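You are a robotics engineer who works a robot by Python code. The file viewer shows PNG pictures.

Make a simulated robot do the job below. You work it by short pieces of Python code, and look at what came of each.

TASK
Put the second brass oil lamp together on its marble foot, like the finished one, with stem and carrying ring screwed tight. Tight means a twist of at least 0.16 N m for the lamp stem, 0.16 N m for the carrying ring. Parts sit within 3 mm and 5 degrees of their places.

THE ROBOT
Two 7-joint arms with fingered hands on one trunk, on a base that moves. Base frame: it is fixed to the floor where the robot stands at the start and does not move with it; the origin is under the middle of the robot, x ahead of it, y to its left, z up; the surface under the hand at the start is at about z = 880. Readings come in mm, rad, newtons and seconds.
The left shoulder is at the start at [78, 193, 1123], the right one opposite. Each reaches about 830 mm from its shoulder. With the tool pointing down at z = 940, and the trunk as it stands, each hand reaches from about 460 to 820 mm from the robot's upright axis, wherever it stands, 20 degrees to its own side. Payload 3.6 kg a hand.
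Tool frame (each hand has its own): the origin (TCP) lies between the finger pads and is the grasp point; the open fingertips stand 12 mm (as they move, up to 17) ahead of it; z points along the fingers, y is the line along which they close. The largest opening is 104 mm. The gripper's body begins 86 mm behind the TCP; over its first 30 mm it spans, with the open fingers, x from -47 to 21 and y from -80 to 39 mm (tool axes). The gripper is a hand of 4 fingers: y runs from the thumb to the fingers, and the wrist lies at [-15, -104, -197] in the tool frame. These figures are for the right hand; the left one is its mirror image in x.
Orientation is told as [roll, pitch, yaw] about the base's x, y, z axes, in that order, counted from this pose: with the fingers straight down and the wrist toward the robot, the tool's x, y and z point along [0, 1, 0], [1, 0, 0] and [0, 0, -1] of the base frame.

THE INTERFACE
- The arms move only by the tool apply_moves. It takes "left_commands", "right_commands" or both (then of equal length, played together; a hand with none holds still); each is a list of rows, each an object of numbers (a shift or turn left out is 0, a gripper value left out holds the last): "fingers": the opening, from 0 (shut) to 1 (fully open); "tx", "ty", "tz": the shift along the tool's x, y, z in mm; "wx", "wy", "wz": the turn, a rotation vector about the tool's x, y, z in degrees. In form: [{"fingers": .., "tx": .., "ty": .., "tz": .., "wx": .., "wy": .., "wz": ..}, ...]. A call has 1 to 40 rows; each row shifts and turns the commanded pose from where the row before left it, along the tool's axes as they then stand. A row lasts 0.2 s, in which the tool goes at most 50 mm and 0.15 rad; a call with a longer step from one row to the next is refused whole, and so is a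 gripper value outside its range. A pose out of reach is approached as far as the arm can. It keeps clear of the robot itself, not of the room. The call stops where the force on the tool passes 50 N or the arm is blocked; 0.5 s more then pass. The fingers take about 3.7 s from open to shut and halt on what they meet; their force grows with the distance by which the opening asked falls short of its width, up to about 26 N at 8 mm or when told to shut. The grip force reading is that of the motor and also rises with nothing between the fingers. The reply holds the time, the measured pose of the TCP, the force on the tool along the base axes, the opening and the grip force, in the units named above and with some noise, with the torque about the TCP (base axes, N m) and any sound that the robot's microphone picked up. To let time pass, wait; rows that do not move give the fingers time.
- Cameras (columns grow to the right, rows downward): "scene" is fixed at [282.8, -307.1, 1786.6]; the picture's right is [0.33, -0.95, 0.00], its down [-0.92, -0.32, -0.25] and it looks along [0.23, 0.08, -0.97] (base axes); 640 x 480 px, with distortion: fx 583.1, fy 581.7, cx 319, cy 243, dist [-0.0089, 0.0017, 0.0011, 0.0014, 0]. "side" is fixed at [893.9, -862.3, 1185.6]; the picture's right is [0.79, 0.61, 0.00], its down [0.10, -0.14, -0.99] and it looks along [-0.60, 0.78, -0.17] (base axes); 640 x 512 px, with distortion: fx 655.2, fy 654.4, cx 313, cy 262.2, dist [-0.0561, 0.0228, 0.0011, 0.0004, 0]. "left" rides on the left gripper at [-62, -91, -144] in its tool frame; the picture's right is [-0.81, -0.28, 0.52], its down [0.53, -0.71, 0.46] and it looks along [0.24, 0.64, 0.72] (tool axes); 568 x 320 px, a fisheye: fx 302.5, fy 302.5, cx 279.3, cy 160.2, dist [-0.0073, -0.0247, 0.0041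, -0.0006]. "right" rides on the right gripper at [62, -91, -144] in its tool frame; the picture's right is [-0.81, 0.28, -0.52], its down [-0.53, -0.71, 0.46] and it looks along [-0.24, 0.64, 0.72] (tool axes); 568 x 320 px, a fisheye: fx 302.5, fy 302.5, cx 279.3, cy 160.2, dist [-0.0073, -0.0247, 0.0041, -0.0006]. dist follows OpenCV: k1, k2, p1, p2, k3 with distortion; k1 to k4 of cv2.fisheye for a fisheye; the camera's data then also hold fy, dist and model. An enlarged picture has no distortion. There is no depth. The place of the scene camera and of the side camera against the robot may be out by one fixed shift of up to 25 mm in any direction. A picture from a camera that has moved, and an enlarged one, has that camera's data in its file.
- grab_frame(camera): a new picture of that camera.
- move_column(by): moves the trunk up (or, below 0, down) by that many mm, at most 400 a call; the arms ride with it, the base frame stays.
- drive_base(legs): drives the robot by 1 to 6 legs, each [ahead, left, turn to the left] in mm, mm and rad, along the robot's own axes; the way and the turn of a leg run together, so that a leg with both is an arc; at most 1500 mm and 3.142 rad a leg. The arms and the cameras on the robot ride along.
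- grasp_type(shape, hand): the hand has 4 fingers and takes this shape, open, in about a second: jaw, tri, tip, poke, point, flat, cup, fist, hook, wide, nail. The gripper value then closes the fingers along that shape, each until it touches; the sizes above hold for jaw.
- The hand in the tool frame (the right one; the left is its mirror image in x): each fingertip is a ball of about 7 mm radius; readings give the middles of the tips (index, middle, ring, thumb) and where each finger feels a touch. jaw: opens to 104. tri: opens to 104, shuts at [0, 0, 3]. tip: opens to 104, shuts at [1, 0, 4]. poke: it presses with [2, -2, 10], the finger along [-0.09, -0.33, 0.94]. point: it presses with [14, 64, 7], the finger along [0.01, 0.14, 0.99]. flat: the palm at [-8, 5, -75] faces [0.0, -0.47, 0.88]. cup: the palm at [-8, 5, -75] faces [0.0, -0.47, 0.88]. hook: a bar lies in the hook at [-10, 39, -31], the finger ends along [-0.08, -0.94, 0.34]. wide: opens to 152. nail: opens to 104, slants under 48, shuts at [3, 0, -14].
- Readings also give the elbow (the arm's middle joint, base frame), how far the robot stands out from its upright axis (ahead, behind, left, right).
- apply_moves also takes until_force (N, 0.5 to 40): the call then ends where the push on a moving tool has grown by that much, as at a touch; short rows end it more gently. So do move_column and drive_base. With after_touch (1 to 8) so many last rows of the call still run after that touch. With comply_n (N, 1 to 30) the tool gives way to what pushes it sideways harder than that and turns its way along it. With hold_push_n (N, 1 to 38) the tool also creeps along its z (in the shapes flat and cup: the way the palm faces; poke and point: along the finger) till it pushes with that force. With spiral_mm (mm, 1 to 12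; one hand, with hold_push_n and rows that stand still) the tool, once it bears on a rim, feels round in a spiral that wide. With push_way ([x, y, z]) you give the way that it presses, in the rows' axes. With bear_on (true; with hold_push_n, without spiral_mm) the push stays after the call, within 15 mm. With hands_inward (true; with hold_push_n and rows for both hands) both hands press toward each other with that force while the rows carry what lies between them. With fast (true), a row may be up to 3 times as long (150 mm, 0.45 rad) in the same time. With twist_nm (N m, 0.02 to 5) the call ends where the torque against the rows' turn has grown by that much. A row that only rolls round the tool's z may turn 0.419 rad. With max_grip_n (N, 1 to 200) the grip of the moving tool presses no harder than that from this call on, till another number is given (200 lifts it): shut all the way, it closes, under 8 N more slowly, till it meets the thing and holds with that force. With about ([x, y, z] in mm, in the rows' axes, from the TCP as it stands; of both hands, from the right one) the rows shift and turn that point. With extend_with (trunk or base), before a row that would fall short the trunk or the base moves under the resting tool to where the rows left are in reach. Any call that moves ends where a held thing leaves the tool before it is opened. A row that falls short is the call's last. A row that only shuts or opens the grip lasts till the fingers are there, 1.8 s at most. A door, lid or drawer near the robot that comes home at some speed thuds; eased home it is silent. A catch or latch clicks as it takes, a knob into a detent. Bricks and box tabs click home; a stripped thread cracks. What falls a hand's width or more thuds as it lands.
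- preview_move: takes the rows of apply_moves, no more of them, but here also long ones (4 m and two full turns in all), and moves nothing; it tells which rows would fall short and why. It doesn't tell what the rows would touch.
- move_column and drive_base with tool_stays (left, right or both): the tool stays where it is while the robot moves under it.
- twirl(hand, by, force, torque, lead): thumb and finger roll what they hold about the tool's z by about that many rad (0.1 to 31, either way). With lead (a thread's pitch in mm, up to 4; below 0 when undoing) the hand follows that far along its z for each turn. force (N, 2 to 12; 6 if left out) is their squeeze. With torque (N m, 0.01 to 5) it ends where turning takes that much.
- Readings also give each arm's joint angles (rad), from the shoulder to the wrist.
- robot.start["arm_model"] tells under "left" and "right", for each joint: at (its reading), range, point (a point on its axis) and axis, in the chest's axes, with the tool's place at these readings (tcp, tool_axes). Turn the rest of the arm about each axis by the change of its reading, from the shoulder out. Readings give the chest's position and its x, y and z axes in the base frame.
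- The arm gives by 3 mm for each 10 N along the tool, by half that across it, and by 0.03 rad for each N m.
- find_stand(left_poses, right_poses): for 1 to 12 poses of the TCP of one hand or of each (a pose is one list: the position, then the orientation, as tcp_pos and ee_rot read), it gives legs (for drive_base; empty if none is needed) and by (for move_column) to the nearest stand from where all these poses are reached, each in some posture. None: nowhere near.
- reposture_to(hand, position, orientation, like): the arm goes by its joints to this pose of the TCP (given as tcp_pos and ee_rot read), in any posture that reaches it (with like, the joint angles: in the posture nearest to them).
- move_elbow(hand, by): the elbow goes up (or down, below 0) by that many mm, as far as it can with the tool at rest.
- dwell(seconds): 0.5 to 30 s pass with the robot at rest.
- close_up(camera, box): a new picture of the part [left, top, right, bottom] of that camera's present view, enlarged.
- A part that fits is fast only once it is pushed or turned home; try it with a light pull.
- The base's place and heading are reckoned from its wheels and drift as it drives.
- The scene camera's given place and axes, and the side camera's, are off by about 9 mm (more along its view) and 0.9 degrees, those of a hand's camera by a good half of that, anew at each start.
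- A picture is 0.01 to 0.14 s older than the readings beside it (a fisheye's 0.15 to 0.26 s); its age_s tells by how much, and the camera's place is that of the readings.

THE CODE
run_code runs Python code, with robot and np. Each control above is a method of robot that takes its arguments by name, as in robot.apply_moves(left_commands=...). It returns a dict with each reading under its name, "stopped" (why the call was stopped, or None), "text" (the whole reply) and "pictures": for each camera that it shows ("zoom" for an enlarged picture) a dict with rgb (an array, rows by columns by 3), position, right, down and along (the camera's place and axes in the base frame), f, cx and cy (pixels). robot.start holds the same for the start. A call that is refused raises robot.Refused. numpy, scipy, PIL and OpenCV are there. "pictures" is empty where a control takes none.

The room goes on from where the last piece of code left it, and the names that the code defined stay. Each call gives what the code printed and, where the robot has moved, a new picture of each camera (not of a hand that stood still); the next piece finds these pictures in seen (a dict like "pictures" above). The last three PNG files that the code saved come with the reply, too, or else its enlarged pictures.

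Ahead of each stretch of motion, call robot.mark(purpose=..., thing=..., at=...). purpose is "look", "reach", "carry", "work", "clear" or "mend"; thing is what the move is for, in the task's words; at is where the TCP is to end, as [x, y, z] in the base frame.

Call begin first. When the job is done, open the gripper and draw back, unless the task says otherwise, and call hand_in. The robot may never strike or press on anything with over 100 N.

Request:
begin()

```text
The code runs in /workdir/runs/start0.
time_s: 0.0
left_tcp_pos: [478.6, -28.5, 1219.2]
left_ee_rot: [0.001, 0.0, -0.001]
left_ft_force: [0.3, 0.3, -0.3]
left_moment: [0.01, 0.03, -0.03]
left_gripper_width: 103.8
left_gripper_force: 0.0
left_shape: jaw
left_fingertips: [[-6.0, 57.7, 2.8], [11.0, 59.2, 4.0], [28.1, 60.1, 0.0], [-0.1, -59.1, 2.0]]
left_joint angles: [2.522, 0.199, -1.072, 1.578, 1.314, -2.011, 1.262]
left_elbow: [359.4, 227.6, 1257.7]
right_tcp_pos: [327.8, -492.8, 1163.2]
right_ee_rot: [-0.001, -0.002, 0.0]
right_ft_force: [0.0, -0.6, -1.3]
right_moment: [-0.01, -0.02, 0.03]
right_gripper_width: 103.5
right_gripper_force: 0.1
right_shape: jaw
right_fingertips: [[6.4, 57.2, 3.2], [-10.5, 58.8, 3.8], [-27.7, 58.5, 0.3], [-0.6, -59.4, 2.1]]
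right_joint angles: [0.412, 1.428, 1.211, 1.796, 1.564, -2.009, 0.101]
right_elbow: [85.9, -504.0, 1106.7]
trunk travel left (down, up): [-356.0, 180.0]
robot x, y, heading: [2.2, 0.8, 0.001]
stands out: [555.0, 272.0, 299.0, 586.0]
chest position: [61.0, -1.1, 1133.7]
chest axes: [[0.8548, 0.0, -0.519], [0.0, 1.0, 0.0], [0.519, 0.0, 0.8548]]
at 0 s; pictures: scene, right, left, side
```

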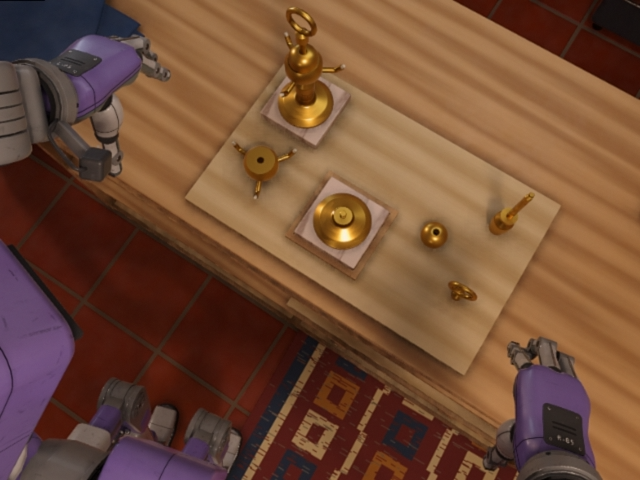

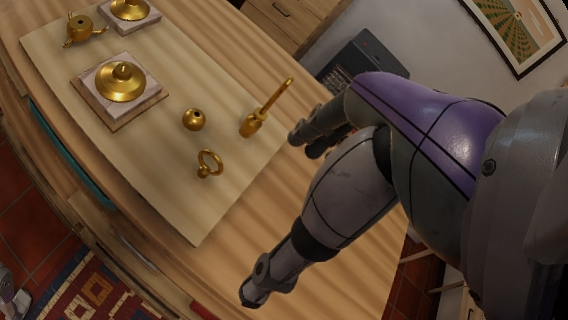

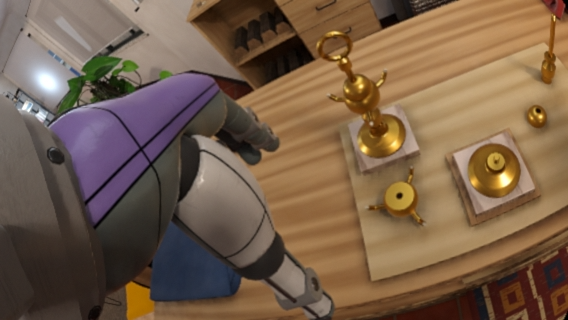

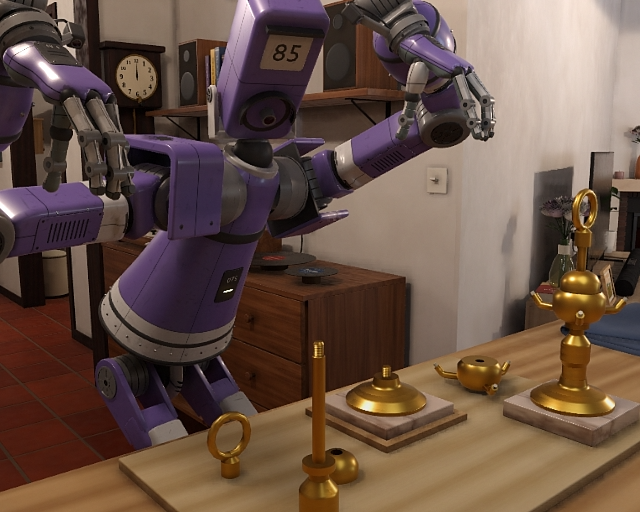

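```python
import numpy as np
from PIL import Image
print(robot.start.keys())
for k,v in robot.start['pictures'].items():
    print(k,{a:(b if a!='rgb' else b.shape) for a,b in v.items()})
print(robot.start['arm_model'])
def cu(cam,box,name):
    r=robot.close_up(camera=cam,box=box)
    p=r['pictures']['zoom']
    Image.fromarray(p['rgb']).save(name)
    return p
z1=cu('side',[480,170,640,460],'z1.png')
z2=cu('side',[190,330,380,512],'z2.png')
z3=cu('side',[300,330,530,470],'z3.png')
print({a:(b if a!='rgb' else b.shape) for a,b in z1.items()})
```

```text
dict_keys(['stopped', 'text', 'time_s', 'left_tcp_pos', 'left_ee_rot', 'left_ft_force', 'left_moment', 'left_gripper_width', 'left_gripper_force', 'left_shape', 'left_fingertips', 'left_joint angles', 'left_elbow', 'right_tcp_pos', 'right_ee_rot', 'right_ft_force', 'right_moment', 'right_gripper_width', 'right_gripper_force', 'right_shape', 'right_fingertips', 'right_joint angles', 'right_elbow', 'trunk travel left (down, up)', 'robot x, y, heading', 'stands out', 'chest position', 'chest axes', 'pictures', 'arm_model'])
scene {'position': array([ 282.8, -307.1, 1786.6]), 'right': array([ 0.3264, -0.9452,  0.    ]), 'down': array([-0.9161, -0.3163, -0.2463]), 'along': array([ 0.2328,  0.0804, -0.9692]), 'f': 583.1, 'cx': 319.0, 'cy': 243.0, 'fy': 581.7, 'dist': array([-0.0089,  0.0017,  0.0011,  0.0014,  0.    ]), 'model': 'radial', 'age_s': 0.023, 'rgb': (480, 640, 3)}
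right {'position': array([ 235.1, -430.7, 1306.5]), 'right': array([ 0.2771, -0.8094,  0.5178]), 'down': array([-0.7127, -0.5345, -0.4542]), 'along': array([ 0.6444, -0.2432, -0.725 ]), 'f': 302.5, 'cx': 279.3, 'cy': 160.2, 'fy': 302.5, 'dist': array([-0.0073, -0.0247,  0.0041, -0.0006]), 'model': 'fisheye', 'age_s': 0.22, 'rgb': (320, 568, 3)}
left {'position': array([ 389.4,  -90.6, 1361.7]), 'right': array([-0.2759, -0.8102, -0.5172]), 'down': array([-0.7135,  0.5331, -0.4546]), 'along': array([ 0.644 ,  0.2436, -0.7252]), 'f': 302.5, 'cx': 279.3, 'cy': 160.2, 'fy': 302.5, 'dist': array([-0.0073, -0.0247,  0.0041, -0.0006]), 'model': 'fisheye', 'age_s': 0.229, 'rgb': (320, 568, 3)}
side {'position': array([ 893.9, -862.3, 1185.6]), 'right': array([0.7947, 0.607 , 0.    ]), 'down': array([ 0.1034, -0.1354, -0.9854]), 'along': array([-0.5981,  0.7831, -0.1703]), 'f': 655.2, 'cx': 313.0, 'cy': 262.2, 'fy': 654.4, 'dist': array([-0.0561,  0.0228,  0.0011,  0.0004,  0.    ]), 'model': 'radial', 'age_s': 0.044, 'rgb': (512, 640, 3)}
{'left': {'at': [2.52183, 0.19879, -1.07181, 1.57795, 1.31388, -2.0101, 1.26187], 'range': [[-1.15192, 2.96706], [-0.40143, 2.56563], [-2.56563, 2.56563], [0.03491, 2.51327], [-2.86234, 2.86234], [-2.00713, 2.00713], [-3.00197, 3.00197]], 'point': [[20.0, 124.6, 0.0], [20.0, 192.6, 0.0], [73.3, 211.1, 74.7], [189.2, 229.1, 261.2], [178.8, 155.2, 322.7], [121.4, -13.6, 403.6], [172.5, -13.6, 383.2]], 'axis': [[0.0, -1.0, 0.0], [-0.8141, 0.0, 0.5808], [-0.5693, -0.1975, -0.798], [0.7697, -0.469, -0.4331], [0.2929, 0.8622, -0.4133], [-0.353, -0.3042, -0.8848], [-0.9288, -0.0001, 0.3706]], 'slides': [False, False, False, False, False, False, False], 'tcp': [313.0, -28.6, 289.1], 'tool_axes': [[-0.0002, 1.0, -0.0002], [0.8549, 0.0003, 0.5187], [0.5187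, -0.0001, -0.8549]]}, 'right': {'at': [0.41242, 1.42855, 1.21108, 1.79577, 1.56382, -2.0087, 0.10105], 'range': [[-1.15192, 2.96706], [-0.40143, 2.56563], [-2.56563, 2.56563], [0.03491, 2.51327], [-2.86234, 2.86234], [-2.00713, 2.00713], [-3.00197, 3.00197]], 'point': [[20.0, -124.6, 0.0], [20.0, -192.6, 0.0], [25.3, -285.3, -12.2], [36.3, -505.3, -11.7], [32.0, -525.9, 82.7], [20.2, -508.0, 277.3], [71.3, -508.0, 257.0]], 'axis': [[0.0, -1.0, 0.0], [-0.9162, 0.0, -0.4008], [0.0569, -0.9899, -0.13], [-0.9972, -0.0499, -0.0559], [-0.0603, 0.0914, 0.994], [0.0375, -0.9949, 0.0938], [0.9289, 0.0001, -0.3703]], 'slides': [False, False, False, False, False, False, False], 'tcp': [211.9, -493.0, 162.9], 'tool_axes': [[-0.0001, 1.0, 0.0], [0.8548, 0.0001, 0.519], [0.519, 0.0, -0.8548]]}}
{'position': array([ 893.9, -862.3, 1185.6]), 'right': array([0.7947, 0.607 , 0.    ]), 'down': array([ 0.1034, -0.1354, -0.9854]), 'along': array([-0.5981,  0.7831, -0.1703]), 'f': 1138.2, 'cx': 54.8, 'cy': 162.9, 'age_s': 0.044, 'rgb': (512, 640, 3)}
at 0 s; pictures: z1.png, z2.png, z3.png
```

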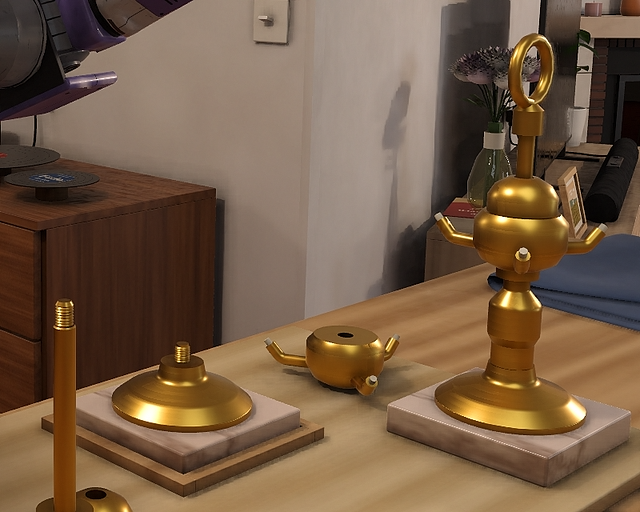

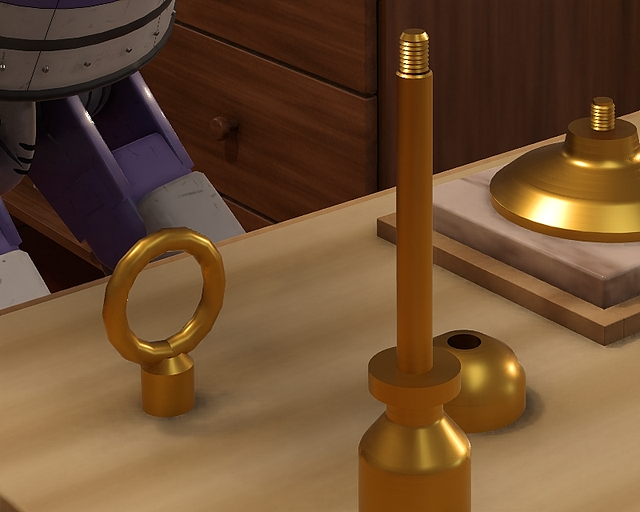

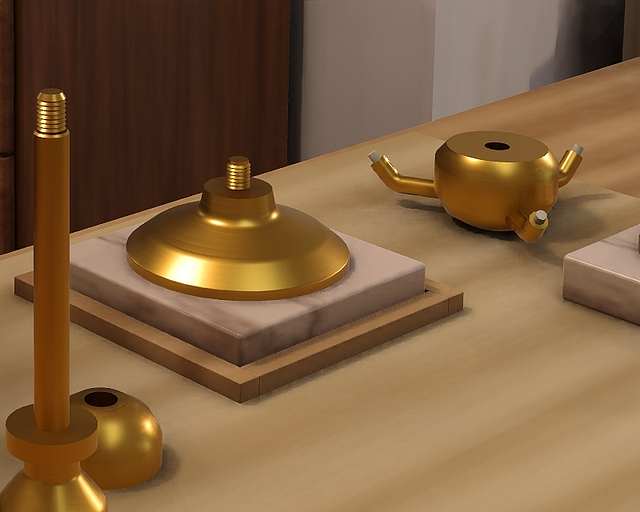

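```python
z4=cu('scene',[220,0,380,210],'z1.png')
z5=cu('scene',[280,170,410,285],'z2.png')
z6=cu('scene',[405,180,555,315],'z3.png')
for z in (z4,z5,z6): print({a:(b if a!='rgb' else b.shape) for a,b in z.items()})
```

```text
{'position': array([ 282.8, -307.1, 1786.6]), 'right': array([ 0.3264, -0.9452,  0.    ]), 'down': array([-0.9161, -0.3163, -0.2463]), 'along': array([ 0.2328,  0.0804, -0.9692]), 'f': 1324.2, 'cx': 363.6, 'cy': 555.1, 'age_s': 0.023, 'rgb': (480, 640, 3)}
{'position': array([ 282.8, -307.1, 1786.6]), 'right': array([ 0.3264, -0.9452,  0.    ]), 'down': array([-0.9161, -0.3163, -0.2463]), 'along': array([ 0.2328,  0.0804, -0.9692]), 'f': 2426.9, 'cx': 211.9, 'cy': 304.7, 'age_s': 0.023, 'rgb': (480, 640, 3)}
{'position': array([ 282.8, -307.1, 1786.6]), 'right': array([ 0.3264, -0.9452,  0.    ]), 'down': array([-0.9161, -0.3163, -0.2463]), 'along': array([ 0.2328,  0.0804, -0.9692]), 'f': 2067.8, 'cx': -250.8, 'cy': 224.2, 'age_s': 0.023, 'rgb': (480, 640, 3)}
at 0 s; pictures: z1.png, z2.png, z3.png
```

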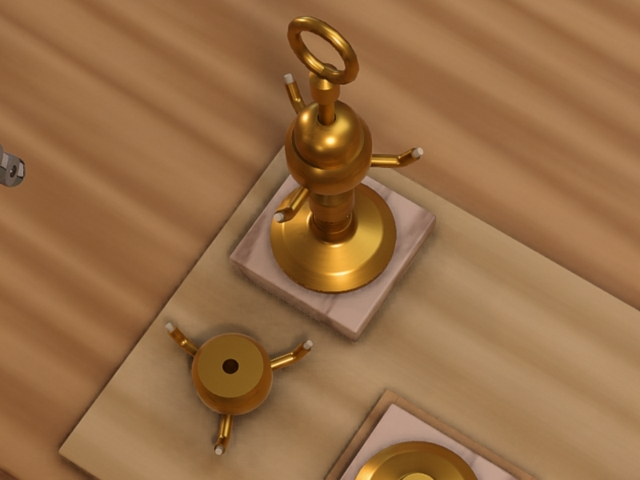

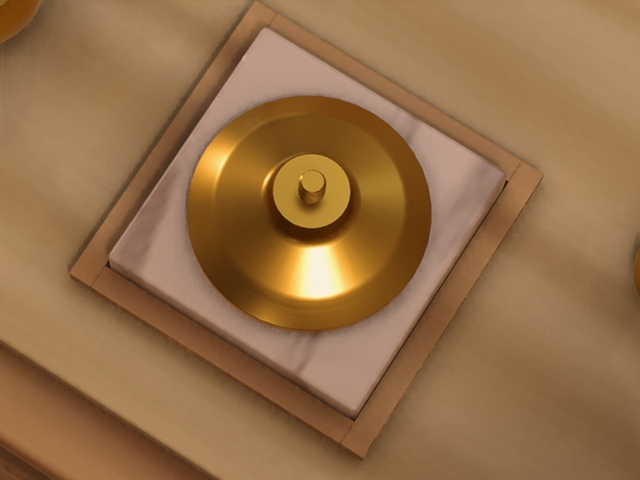

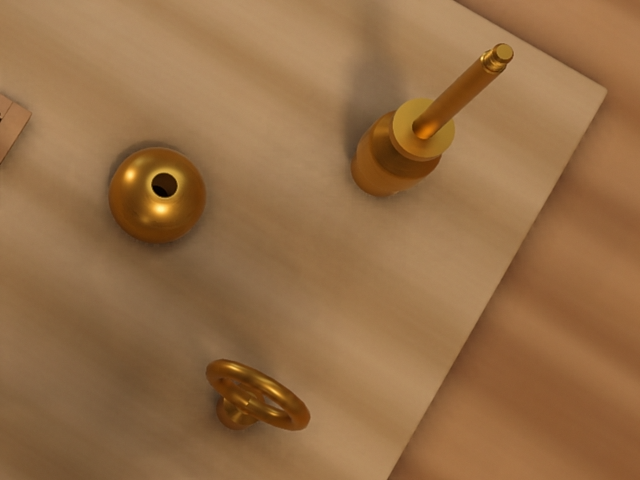

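```python
r1=cu('right',[50,0,180,135],'z1.png')
r2=cu('right',[170,65,310,195],'z2.png')
l1=cu('left',[440,110,560,230],'z3.png')
for z in (r1,r2,l1): print({a:(b if a!='rgb' else b.shape) for a,b in z.items()})
```

```text
{'position': array([ 235.1, -430.7, 1306.5]), 'right': array([ 0.2771, -0.8094,  0.5178]), 'down': array([-0.7127, -0.5345, -0.4542]), 'along': array([ 0.6444, -0.2432, -0.725 ]), 'f': 711.8, 'cx': 811.1, 'cy': 598.0, 'age_s': 0.22, 'rgb': (568, 568, 3)}
{'position': array([ 235.1, -430.7, 1306.5]), 'right': array([ 0.2771, -0.8094,  0.5178]), 'down': array([-0.7127, -0.5345, -0.4542]), 'along': array([ 0.6444, -0.2432, -0.725 ]), 'f': 1139.2, 'cx': 447.7, 'cy': 409.8, 'age_s': 0.22, 'rgb': (568, 568, 3)}
{'position': array([ 389.4,  -90.6, 1361.7]), 'right': array([-0.2759, -0.8102, -0.5172]), 'down': array([-0.7135,  0.5331, -0.4546]), 'along': array([ 0.644 ,  0.2436, -0.7252]), 'f': 657.0, 'cx': -388.3, 'cy': 248.9, 'age_s': 0.229, 'rgb': (568, 568, 3)}
at 0 s; pictures: z1.png, z2.png, z3.png
```

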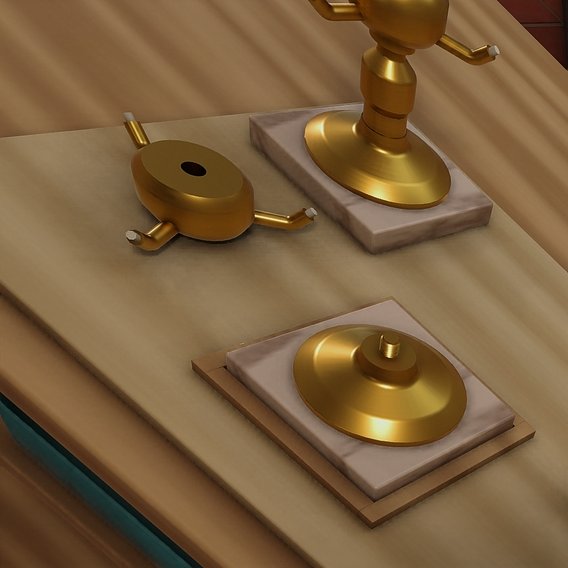

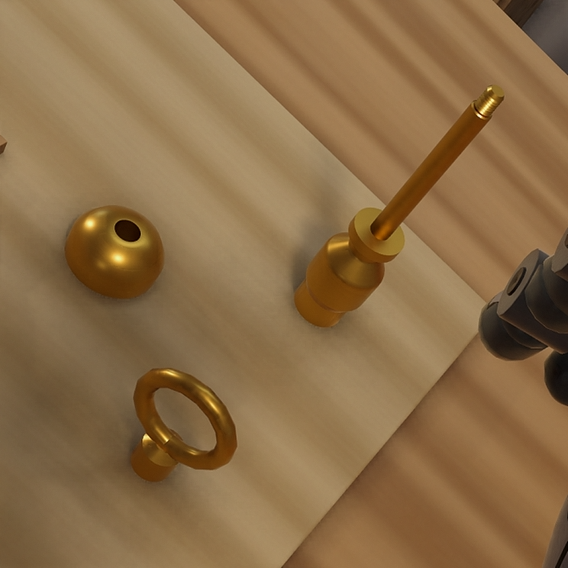

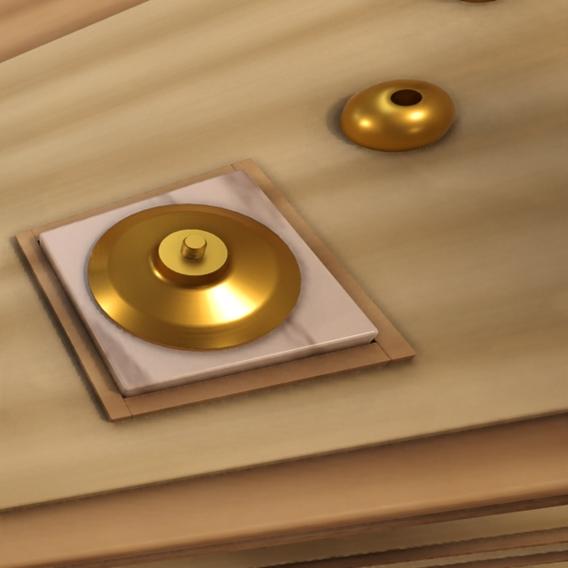

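```python
l2=cu('left',[490,5,568,135],'z1.png')
l3=cu('left',[345,130,455,240],'z2.png')
l4=cu('left',[305,25,425,145],'z3.png')
for z in (l2,l3,l4): print({a:(b if a!='rgb' else b.shape) for a,b in z.items()})
```

```text
{'position': array([ 389.4,  -90.6, 1361.7]), 'right': array([-0.2759, -0.8102, -0.5172]), 'down': array([-0.7135,  0.5331, -0.4546]), 'along': array([ 0.644 ,  0.2436, -0.7252]), 'f': 278.1, 'cx': -28.5, 'cy': 596.1, 'age_s': 0.229, 'rgb': (568, 568, 3)}
{'position': array([ 389.4,  -90.6, 1361.7]), 'right': array([-0.2759, -0.8102, -0.5172]), 'down': array([-0.7135,  0.5331, -0.4546]), 'along': array([ 0.644 ,  0.2436, -0.7252]), 'f': 1234.3, 'cx': -273.2, 'cy': 163.0, 'age_s': 0.229, 'rgb': (568, 568, 3)}
{'position': array([ 389.4,  -90.6, 1361.7]), 'right': array([-0.2759, -0.8102, -0.5172]), 'down': array([-0.7135,  0.5331, -0.4546]), 'along': array([ 0.644 ,  0.2436, -0.7252]), 'f': 1168.5, 'cx': -99.9, 'cy': 623.1, 'age_s': 0.229, 'rgb': (568, 568, 3)}
at 0 s; pictures: z1.png, z2.png, z3.png
```

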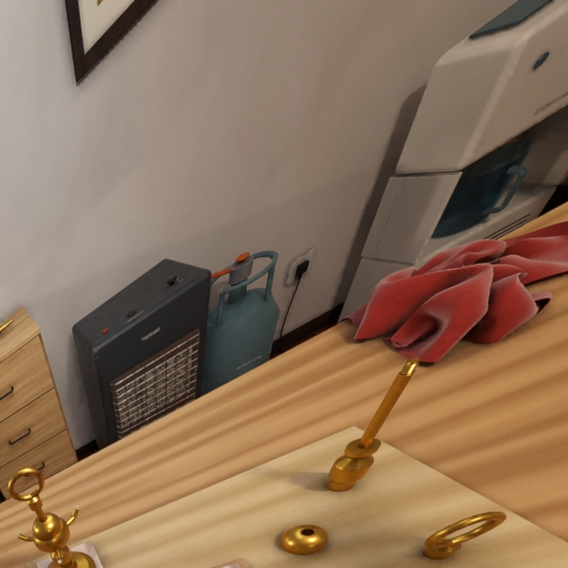

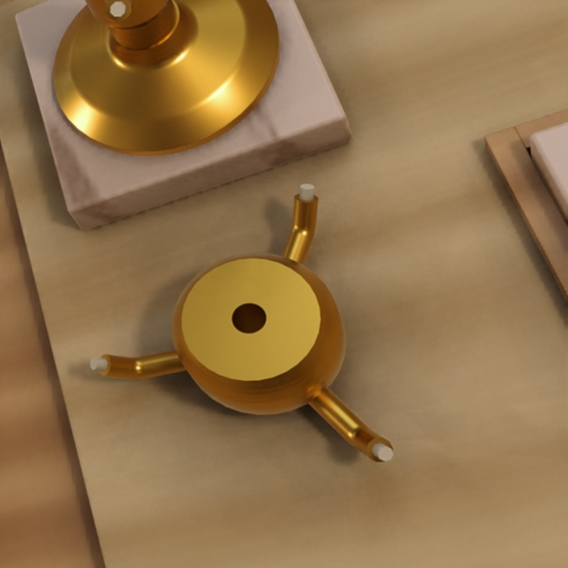

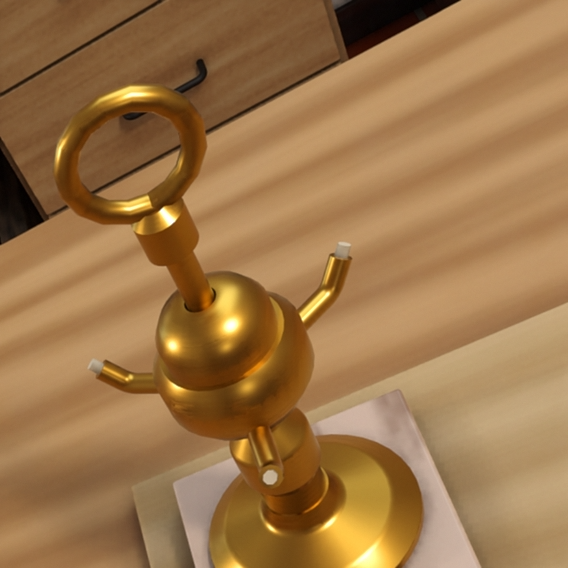

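```python
import cv2
from scipy.spatial.transform import Rotation as Rot
from scipy.optimize import least_squares
R0=np.array([[0,1,0],[1,0,0],[0,0,-1.]]).T
def toolR(rpy): return Rot.from_euler('xyz',rpy).as_matrix()@R0
def rpy_of(R): return Rot.from_matrix(R@R0.T).as_euler('xyz')
def camR(p): return np.array([p['right'],p['down'],p['along']]).T
def ray(p,uv):
    u,v=uv
    if 'model' in p and p.get('dist') is not None:
        K=np.array([[p['f'],0,p['cx']],[0,p.get('fy',p['f']),p['cy']],[0,0,1]])
        pt=np.array([[[u,v]]],float)
        if p['model']=='fisheye': n=cv2.fisheye.undistortPoints(pt,K,np.array(p['dist']))[0,0]
        else: n=cv2.undistortPoints(pt,K,np.array(p['dist']))[0,0]
    else: n=[(u-p['cx'])/p['f'],(v-p['cy'])/p['f']]
    d=camR(p)@np.array([n[0],n[1],1.]); return np.array(p['position'],float),d/np.linalg.norm(d)
def proj(p,X):
    X=np.atleast_2d(np.array(X,float)); c=(X-p['position'])@camR(p)
    if 'model' in p and p.get('dist') is not None:
        K=np.array([[p['f'],0,p['cx']],[0,p.get('fy',p['f']),p['cy']],[0,0,1]])
        if p['model']=='fisheye': o=cv2.fisheye.projectPoints(c[None],np.zeros(3),np.zeros(3),K,np.array(p['dist']))[0][0]
        else: o=cv2.projectPoints(c,np.zeros(3),np.zeros(3),K,np.array(p['dist']))[0][:,0]
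    else: o=c[:,:2]/c[:,2:]*p['f']+[p['cx'],p['cy']]
    return o.squeeze()
def tri(obs):
    A=np.zeros((3,3));b=np.zeros(3)
    for p,uv in obs:
        o,d=ray(p,uv);M=np.eye(3)-np.outer(d,d);A+=M;b+=M@o
    X=np.linalg.solve(A,b)
    return X,[float(np.round(np.linalg.norm(np.cross(X-ray(p,uv)[0],ray(p,uv)[1])),1)) for p,uv in obs]
def onz(p,uv,z):
    o,d=ray(p,uv);return o+d*(z-o[2])/d[2]
np.set_printoptions(precision=2,suppress=True)
F={'stud':[(z5,(313,181)),(z3,(238,158)),(r1,(391,338)),(l1,(195,241))],
'stem':[(z6,(503,52)),(z2,(414,31)),(r2,(495,92)),(l2,(412,363))],
'dome':[(z6,(164,185)),(z2,(463,341)),(r2,(127,231)),(l1,(406,97))],
'bowl':[(z4,(230,366)),(z3,(497,146)),(r1,(194,169)),(l3,(249,318))]}
for k,o in F.items(): print(k,tri(o),tri(o[:2]),tri(o[2:]))
S=robot.start
P=S['pictures']
for h in ('left','right'):
    tips=np.array(S[h+'_tcp_pos'])+np.array(S[h+'_fingertips'])@toolR(S[h+'_ee_rot']).T
    print(h,tips)
    for c in ('scene','side',h): print(c,proj(P[c],tips))
f1=cu('side',[385,70,505,160],'z1.png')
f2=cu('side',[30,130,150,220],'z2.png')
f3=cu('scene',[470,330,600,480],'z3.png')
```

```text
stud (array([ 535.76, -257.57,  951.13]), [2.9, 2.9, 3.8, 4.4]) (array([ 537.46, -258.33,  949.44]), [2.1, 2.1]) (array([ 531.07, -257.07,  958.12]), [2.3, 2.3])
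stem (array([ 613.01, -490.5 , 1048.25]), [3.0, 2.8, 4.1, 6.4]) (array([ 616.54, -492.5 , 1047.01]), [0.0, 0.0]) (array([ 603.69, -485.13, 1055.31]), [2.2, 2.2])
dome (array([ 566.75, -399.9 ,  911.47]), [2.4, 2.3, 3.9, 5.6]) (array([ 569.14, -401.17,  910.39]), [0.5, 0.5]) (array([ 559.87, -396.76,  920.56]), [2.2, 2.2])
bowl (array([ 583.53, -104.46,  925.63]), [3.9, 4.3, 3.7, 3.2]) (array([ 584.52, -105.27,  924.3 ]), [3.8, 3.8]) (array([ 579.55, -105.46,  931.79]), [2.2, 2.2])
left [[ 536.29  -34.55 1216.39]
 [ 537.81  -17.56 1215.21]
 [ 538.73   -0.46 1219.23]
 [ 419.5   -28.54 1217.2 ]]
scene [[158.63  80.13]
 [145.18  75.01]
 [130.08  67.85]
 [109.27 173.11]]
side [[478.9  126.1 ]
 [485.09 127.37]
 [490.87 124.73]
 [403.5  127.08]]
left [[264.05 147.65]
 [245.88 159.71]
 [224.55 168.67]
 [311.09 312.36]]
right [[ 385.01 -486.4  1160.11]
 [ 386.61 -503.3  1159.53]
 [ 386.3  -520.5  1163.04]
 [ 268.4  -493.4  1160.98]]
scene [[510.96 353.85]
 [526.71 357.73]
 [543.76 363.26]
 [489.1  466.85]]
side [[122.7  177.72]
 [108.35 179.1 ]
 [ 91.54 175.87]
 [ 47.55 174.61]]
right [[294.41 145.44]
 [312.77 156.92]
 [333.29 167.43]
 [249.46 307.51]]
at 0 s; pictures: z1.png, z2.png, z3.png
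```

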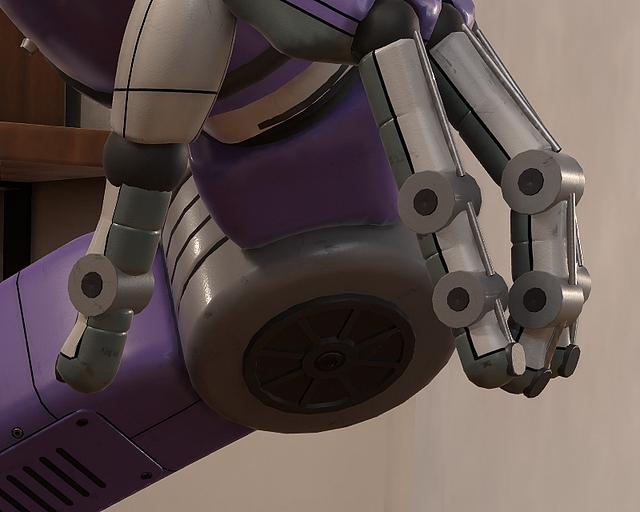

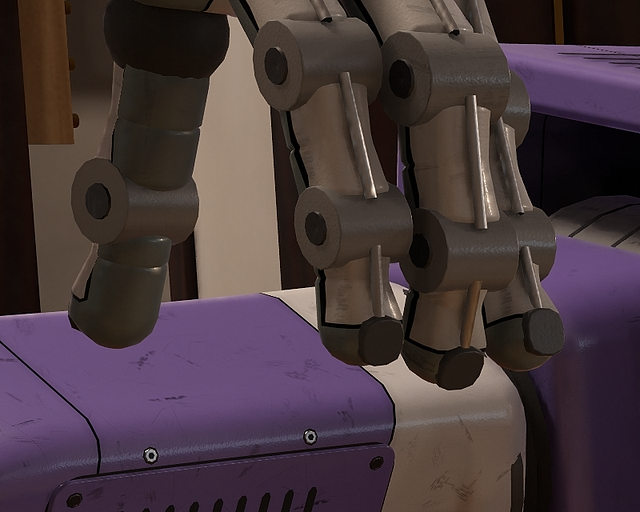

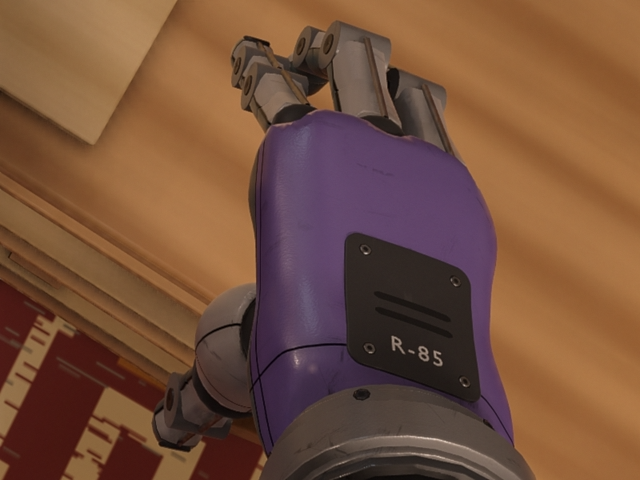

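```python
def tips_world(S,h): return np.array(S[h+'_tcp_pos'])+np.array(S[h+'_fingertips'])@toolR(S[h+'_ee_rot']).T
def overlay(p,pts,name,rad=7,img=None):
    im=p['rgb'].copy() if img is None else img
    for X in np.atleast_2d(pts):
        uv=proj(p,X); d=(X-p['position'])@p['along']
        cv2.circle(im,(int(round(uv[0])),int(round(uv[1]))),max(1,int(rad*p['f']/d)),(0,255,0),1)
        cv2.circle(im,(int(round(uv[0])),int(round(uv[1]))),1,(255,0,0),-1)
    if name: Image.fromarray(im).save(name)
    return im
f4=cu('scene',[60,40,200,190],'z1.png')
f5=cu('right',[215,105,365,320],'z2.png')
f6=cu('left',[195,105,345,320],'z3.png')
overlay(f4,tips_world(S,'left'),'z1.png');overlay(f5,tips_world(S,'right'),'z2.png');overlay(f6,tips_world(S,'left'),'z3.png');
print(proj(f1,tips_world(S,'left')),proj(f2,tips_world(S,'right')),proj(f3,tips_world(S,'right')),proj(f4,tips_world(S,'left')),proj(f5,tips_world(S,'right')),proj(f6,tips_world(S,'left')))
print(f1['f'],f2['f'],f3['f'],f4['f'],f5['f'],f6['f'])
```

```text
[[498.46 315.51]
 [531.43 322.1 ]
 [562.31 307.79]
 [ 98.09 322.54]] [[494.93 272.34]
 [419.09 279.25]
 [329.91 261.79]
 [ 95.57 253.77]] [[243.13  76.34]
 [293.35  88.72]
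 [347.77 106.41]
 [173.38 437.76]] [[411.44 129.34]
 [368.52 112.87]
 [320.29  89.84]
 [254.73 425.62]] [[289.28 100.34]
 [332.81 127.43]
 [382.29 152.43]
 [176.54 515.6 ]] [[274.07 105.65]
 [230.91 134.14]
 [179.41 155.53]
 [392.85 531.41]]
3448.4 3408.3 1860.1 1848.0 713.0 713.8
at 0 s; pictures: z1.png, z2.png, z3.png
```

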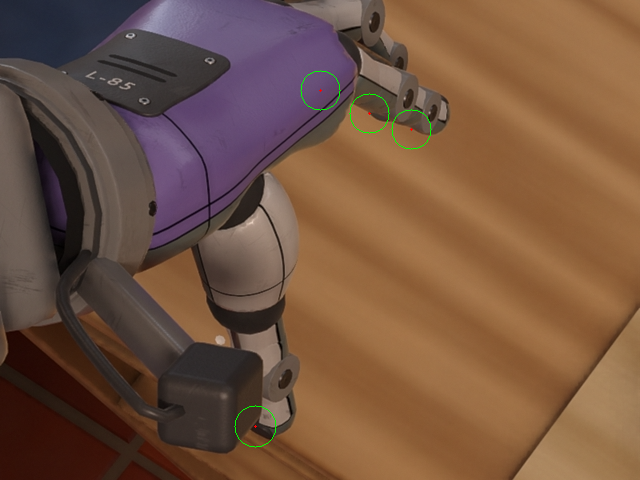

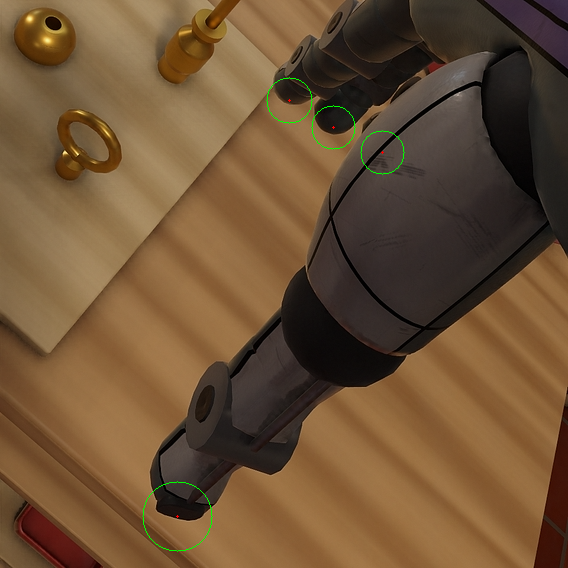

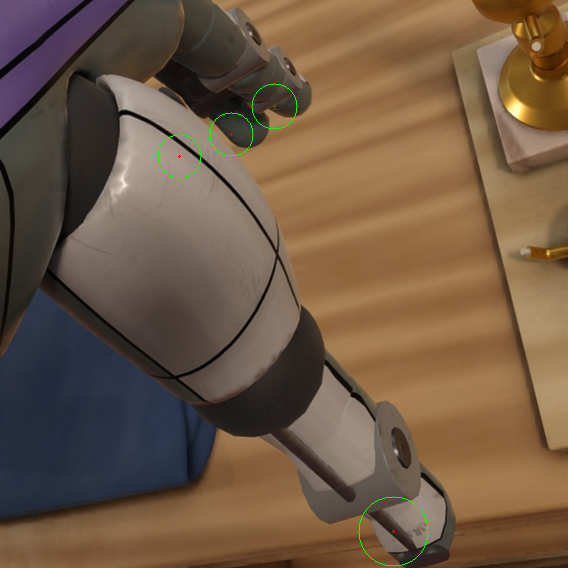

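```python
camof={}
for c,l in {'side':[z1,z2,z3,f1,f2],'scene':[z4,z5,z6,f3,f4],'right':[r1,r2,f5],'left':[l1,l2,l3,l4,f6]}.items():
    for p in l: p['cam']=c
for c in P: P[c]['cam']=c
F.update({'wA':[(z4,(219,451)),(z3,(374,156)),(r1,(131,235)),(l3,(383,453))],
'wB':[(z4,(169,326)),(z3,(578,148)),(r1,(128,116)),(l3,(98,364))],
'wC':[(z4,(309,344)),(z3,(541,215)),(r1,(311,212)),(l3,(307,190))],
'fN':[(z5,(256,1)),(z3,(464,293)),(r1,(393,297)),(l1,(13,234)),(l3,(486,137))],
'fE':[(z5,(543,175)),(z3,(241,385)),(r1,(535,432)),(l1,(249,158))],
'fS':[(z5,(362,457)),(z3,(14,277)),(r1,(372,523)),(l1,(415,355))],
'fW':[(z5,(70,273)),(r1,(191,362)),(l1,(110,420))],
'P':[(z4,(288,77)),(z1,(603,227)),(l4,(94,366))],
'Q':[(z4,(419,153)),(z1,(524,252)),(l4,(343,247)),(r1,(495,50))],
'R':[(z4,(279,217)),(z1,(439,216)),(l4,(270,477))],
'bS':[(f3,(94,143)),(f5,(49,352))]})
TL=tips_world(S,'left');TR=tips_world(S,'right')
K=[(f1,(88,363),TL[3]),(f1,(487,360),TL[0]),(f1,(521,367),TL[1]),
(f2,(113,308),TR[3]),(f2,(358,326),TR[2]),(f2,(443,345),TR[1]),(f2,(520,335),TR[0]),
(f4,(431,116),TL[0]),(f4,(274,416),TL[3]),(f3,(252,58),TR[0]),(f3,(178,428),TR[3]),
(f5,(295,83),TR[0]),(f5,(337,113),TR[1]),(f5,(186,479),TR[3]),
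(f6,(290,97),TL[0]),(f6,(248,126),TL[1]),(f6,(418,525),TL[3])]
cams=['scene','side','right','left']
def corr(p,c6):
    q=dict(p); R=camR(p); q['position']=p['position']+R@c6[:3]
    R2=R@Rot.from_rotvec(c6[3:]).as_matrix(); q['right'],q['down'],q['along']=R2.T
    return q
names=list(F)
def perp(q,uv,X):
    o,d=ray(q,uv); e=(X-o)-d*((X-o)@d); return e
def res(x):
    C={c:x[6*i:6*i+6] for i,c in enumerate(cams)}; Xs=x[24:].reshape(-1,3); r=[]
    for n,X in zip(names,Xs):
        for p,uv in F[n]: r+=list(perp(corr(p,C[p['cam']]),uv,X)/0.5)
    for p,uv,X in K: r+=list(perp(corr(p,C[p['cam']]),uv,X)/1.0)
    for c in cams:
        s=(15,0.012) if c in('scene','side') else (4,0.007)
        r+=list(C[c][:3]/s[0])+list(C[c][3:]/s[1])
    D=dict(zip(names,Xs))
    for g in (['fN','fE','fS','fW'],['wA','wB','wC'],['P','Q','R']):
        zs=np.array([D[n][2] for n in g]); r+=list((zs-zs.mean())/0.3)
    return np.array(r)
x0=np.concatenate([np.zeros(24)]+[tri(F[n])[0] for n in names])
sol=least_squares(res,x0,x_scale='jac')
CC={c:sol.x[6*i:6*i+6] for i,c in enumerate(cams)}
for c in cams: print(c,CC[c][:3],np.degrees(CC[c][3:]))
def fix(p,c=None): return corr(p,CC[c or p['cam']])
for n in names: print(n,tri([(fix(p),uv) for p,uv in F[n]]))
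for p,uv,X in K: print(p['cam'],perp(fix(p),uv,X))
```

```text
scene [-1.53  2.56 -3.13] [-0.16 -0.26 -0.19]
side [-6.99 -6.28 -7.02] [0.25 0.43 0.28]
right [-1.61  5.17 -6.53] [0.11 0.04 0.03]
left [-5.31  1.46 -0.66] [-0.12  0.07 -0.3 ]
stud (array([ 531.18, -254.11,  954.69]), [0.3, 0.1, 0.3, 0.2])
stem (array([ 608.43, -487.42, 1051.84]), [0.7, 0.3, 0.2, 0.6])
dome (array([ 562.1 , -396.97,  914.41]), [0.2, 0.4, 0.5, 0.5])
bowl (array([ 579.38, -100.39,  928.68]), [0.4, 0.3, 0.3, 0.1])
wA (array([ 522.57, -111.75,  915.87]), [0.3, 0.3, 0.5, 0.1])
wB (array([597.54, -45.53, 916.39]), [0.4, 0.2, 0.2, 0.4])
wC (array([ 617.6 , -143.7 ,  916.28]), [0.3, 0.2, 0.4, 0.2])
fN (array([ 610.29, -205.77,  899.55]), [0.3, 0.2, 0.5, 1.0, 0.8])
fE (array([ 579.47, -332.67,  899.23]), [0.2, 0.2, 0.5, 0.6])
fS (array([ 452.14, -302.08,  900.01]), [0.2, 0.3, 0.4, 0.3])
fW (array([ 483.25, -174.65,  898.34]), [0.2, 0.1, 0.2])
P (array([ 744.31,  -89.03, 1029.73]), [0.3, 0.1, 0.3])
Q (array([ 721.14, -186.82, 1029.66]), [0.6, 0.3, 0.3, 0.2])
R (array([ 648.55, -117.82, 1029.82]), [0.1, 0.0, 0.1])
bS (array([ 369.59, -501.12,  895.92]), [0.1, 0.1])
side [ 0.45  0.27 -0.57]
side [0.07 0.03 0.18]
side [-0.32 -0.15  0.45]
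side [ 0.13  0.16 -0.61]
side [-0.29 -0.38  0.37]
side [-0.09 -0.04  0.91]
side [-0.4  -0.47  0.6 ]
scene [-0.85  0.58 -0.11]
scene [1.03 0.73 0.6 ]
scene [-1.84 -0.7  -0.11]
scene [ 1.91 -0.62  0.15]
right [-0.82 -0.02 -0.88]
right [-0.09  0.51 -0.35]
right [0.6  0.01 0.16]
left [-0.53  0.07 -0.51]
left [-0.3   0.37 -0.13]
left [ 0.79 -0.06  0.13]
at 0 s; pictures: none, as the robot has not moved
```

```python
def cu(cam,box,name=None):
    r=robot.close_up(camera=cam,box=[int(round(b)) for b in box]); p=r['pictures']['zoom']; p['cam']=cam
    if name: Image.fromarray(p['rgb']).save(name)
    return p
def rect(p,xy,rr,zr,name,s=6,fixed=True):
    q=fix(p) if fixed else p
    d=np.array([xy[0],xy[1],0])-np.array([q['position'][0],q['position'][1],0]); d/=np.linalg.norm(d)
    e=np.array([d[1],-d[0],0])
    rs=np.arange(-rr,rr,1/s); zs=np.arange(zr[1],zr[0],-1/s)
    RR,ZZ=np.meshgrid(rs,zs)
    X=np.array([xy[0],xy[1],0])+RR[...,None]*e+ZZ[...,None]*np.array([0,0,1.])
    uv=proj(q,X.reshape(-1,3)).reshape(RR.shape+(2,)).astype(np.float32)
    im=cv2.remap(p['rgb'],uv[...,0],uv[...,1],cv2.INTER_CUBIC)
    ov=im.copy()
    for z in range(int(np.ceil(zr[0]/10)*10),int(zr[1])+1,10):
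        y=int(round((zr[1]-z)*s)); cv2.line(ov,(0,y),(ov.shape[1],y),(0,255,255),1); cv2.putText(im,str(z),(0,y),0,0.4,(255,255,255),1);cv2.putText(ov,str(z),(0,y),0,0.4,(255,255,255),1)
    for r in range(-int(rr//10)*10,int(rr)+1,10):
        x=int(round((r+rr)*s)); cv2.line(ov,(x,0),(x,ov.shape[0]),(0,255,255) if r else (255,0,0),1)
    im=cv2.addWeighted(im,0.7,ov,0.3,0)
    if name: Image.fromarray(im).save(name)
    return im
XX={n:tri([(fix(p),uv) for p,uv in F[n]])[0] for n in names}
fin=(XX['P']+XX['Q']+XX['R'])/3; print(fin)
bc=(XX['wA']+XX['wB']+XX['wC'])/3; print(bc)
for n in 'PQR': d=XX[n]-fin; print(n,np.degrees(np.arctan2(d[1],d[0])),np.linalg.norm(d))
for n in ('wA','wB','wC'): d=XX[n]-bc; print(n,np.degrees(np.arctan2(d[1],d[0])),np.linalg.norm(d))
d=XX['fN']-XX['fW'];print(np.degrees(np.arctan2(d[1],d[0])))
a=cu('side',[510,180,640,330]);b=cu('side',[500,300,640,450])
i1=rect(a,fin,65,(1010,1150),None,4);i2=rect(b,fin,65,(885,1010),None,4)
Image.fromarray(np.vstack([i1,i2])).save('z1.png')
c=cu('side',[250,335,390,512])
rect(c,XX['stem'],35,(885,1060),'z2.png',5)
rect(r2,XX['stem'],35,(875,1060),'z3.png',5)
print([onz(fix(z4),uv,910) for uv in [(230,257),(356,335),(436,218)]])
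```

```text
[ 704.67 -131.22 1029.74]
[ 579.24 -100.33  916.18]
P 46.784295624641494 57.89538858881547
Q -73.49508638939093 57.98422651500044
R 166.5681397137884 57.695047574385214
wA -168.60385624990454 57.80692487876907
wB 71.53112490711015 57.76927204091733
wC -48.50449606577232 57.90545044608873
-13.766276798550695
[array([665.11, -65.58, 910.  ]), array([ 637.73, -172.14,  910.  ]), array([ 743.78, -196.83,  910.  ])]
at 0 s; pictures: z1.png, z2.png, z3.png
```

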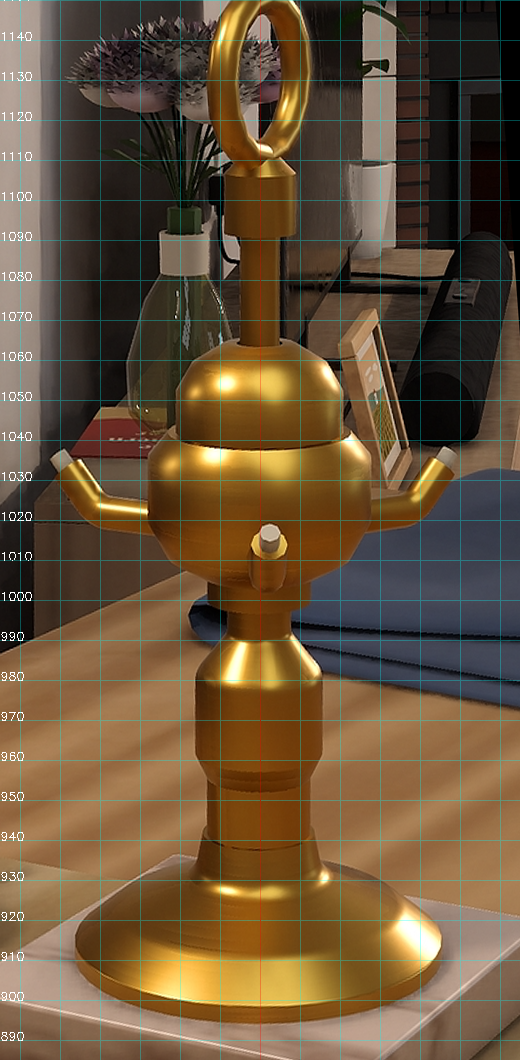

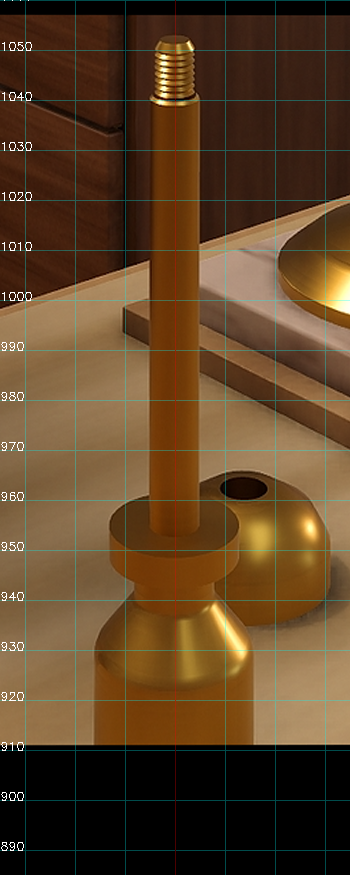

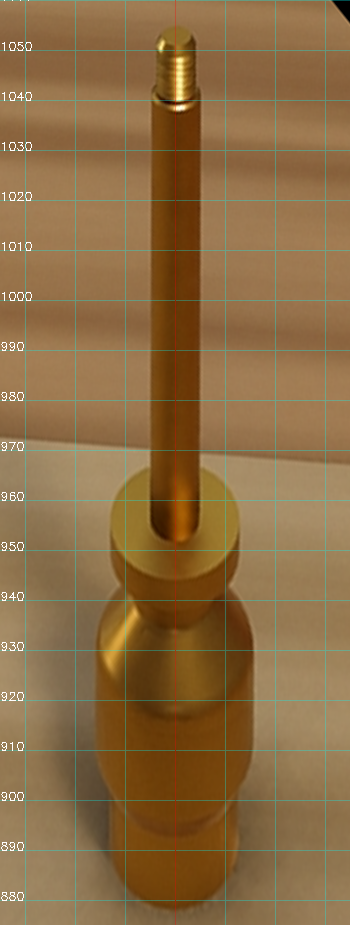

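```python
g1=cu('side',[185,405,280,490]);g2=cu('scene',[435,270,490,315]);g3=cu('right',[185,140,235,190])
Image.fromarray(g1['rgb']).save('z1.png');Image.fromarray(g2['rgb']).save('z2.png');Image.fromarray(g3['rgb']).save('z3.png')
```

```text
at 0 s; pictures: z1.png, z2.png, z3.png
```

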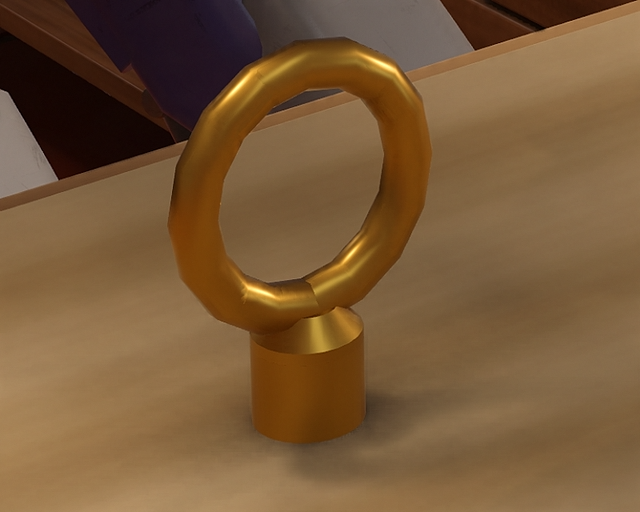

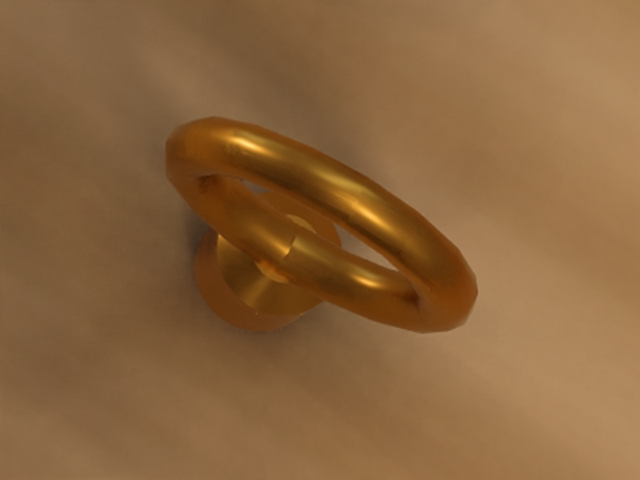

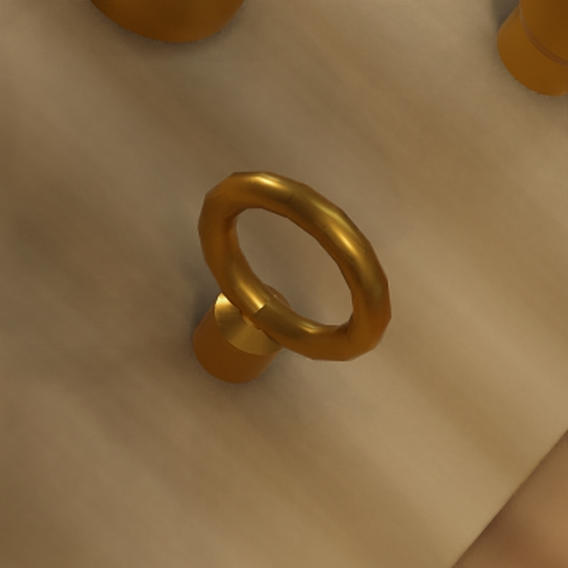

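```python
h1=cu('side',[340,355,435,425]);h2=cu('side',[305,435,375,495]);h3=cu('side',[428,345,520,405])
rect(h1,XX['stud'],45,(895,965),'z1.png',8);rect(h2,XX['dome'],30,(875,925),'z2.png',10);rect(h3,XX['bowl'],62,(880,940),'z3.png',7);
```

```text
at 0 s; pictures: z1.png, z2.png, z3.png
```

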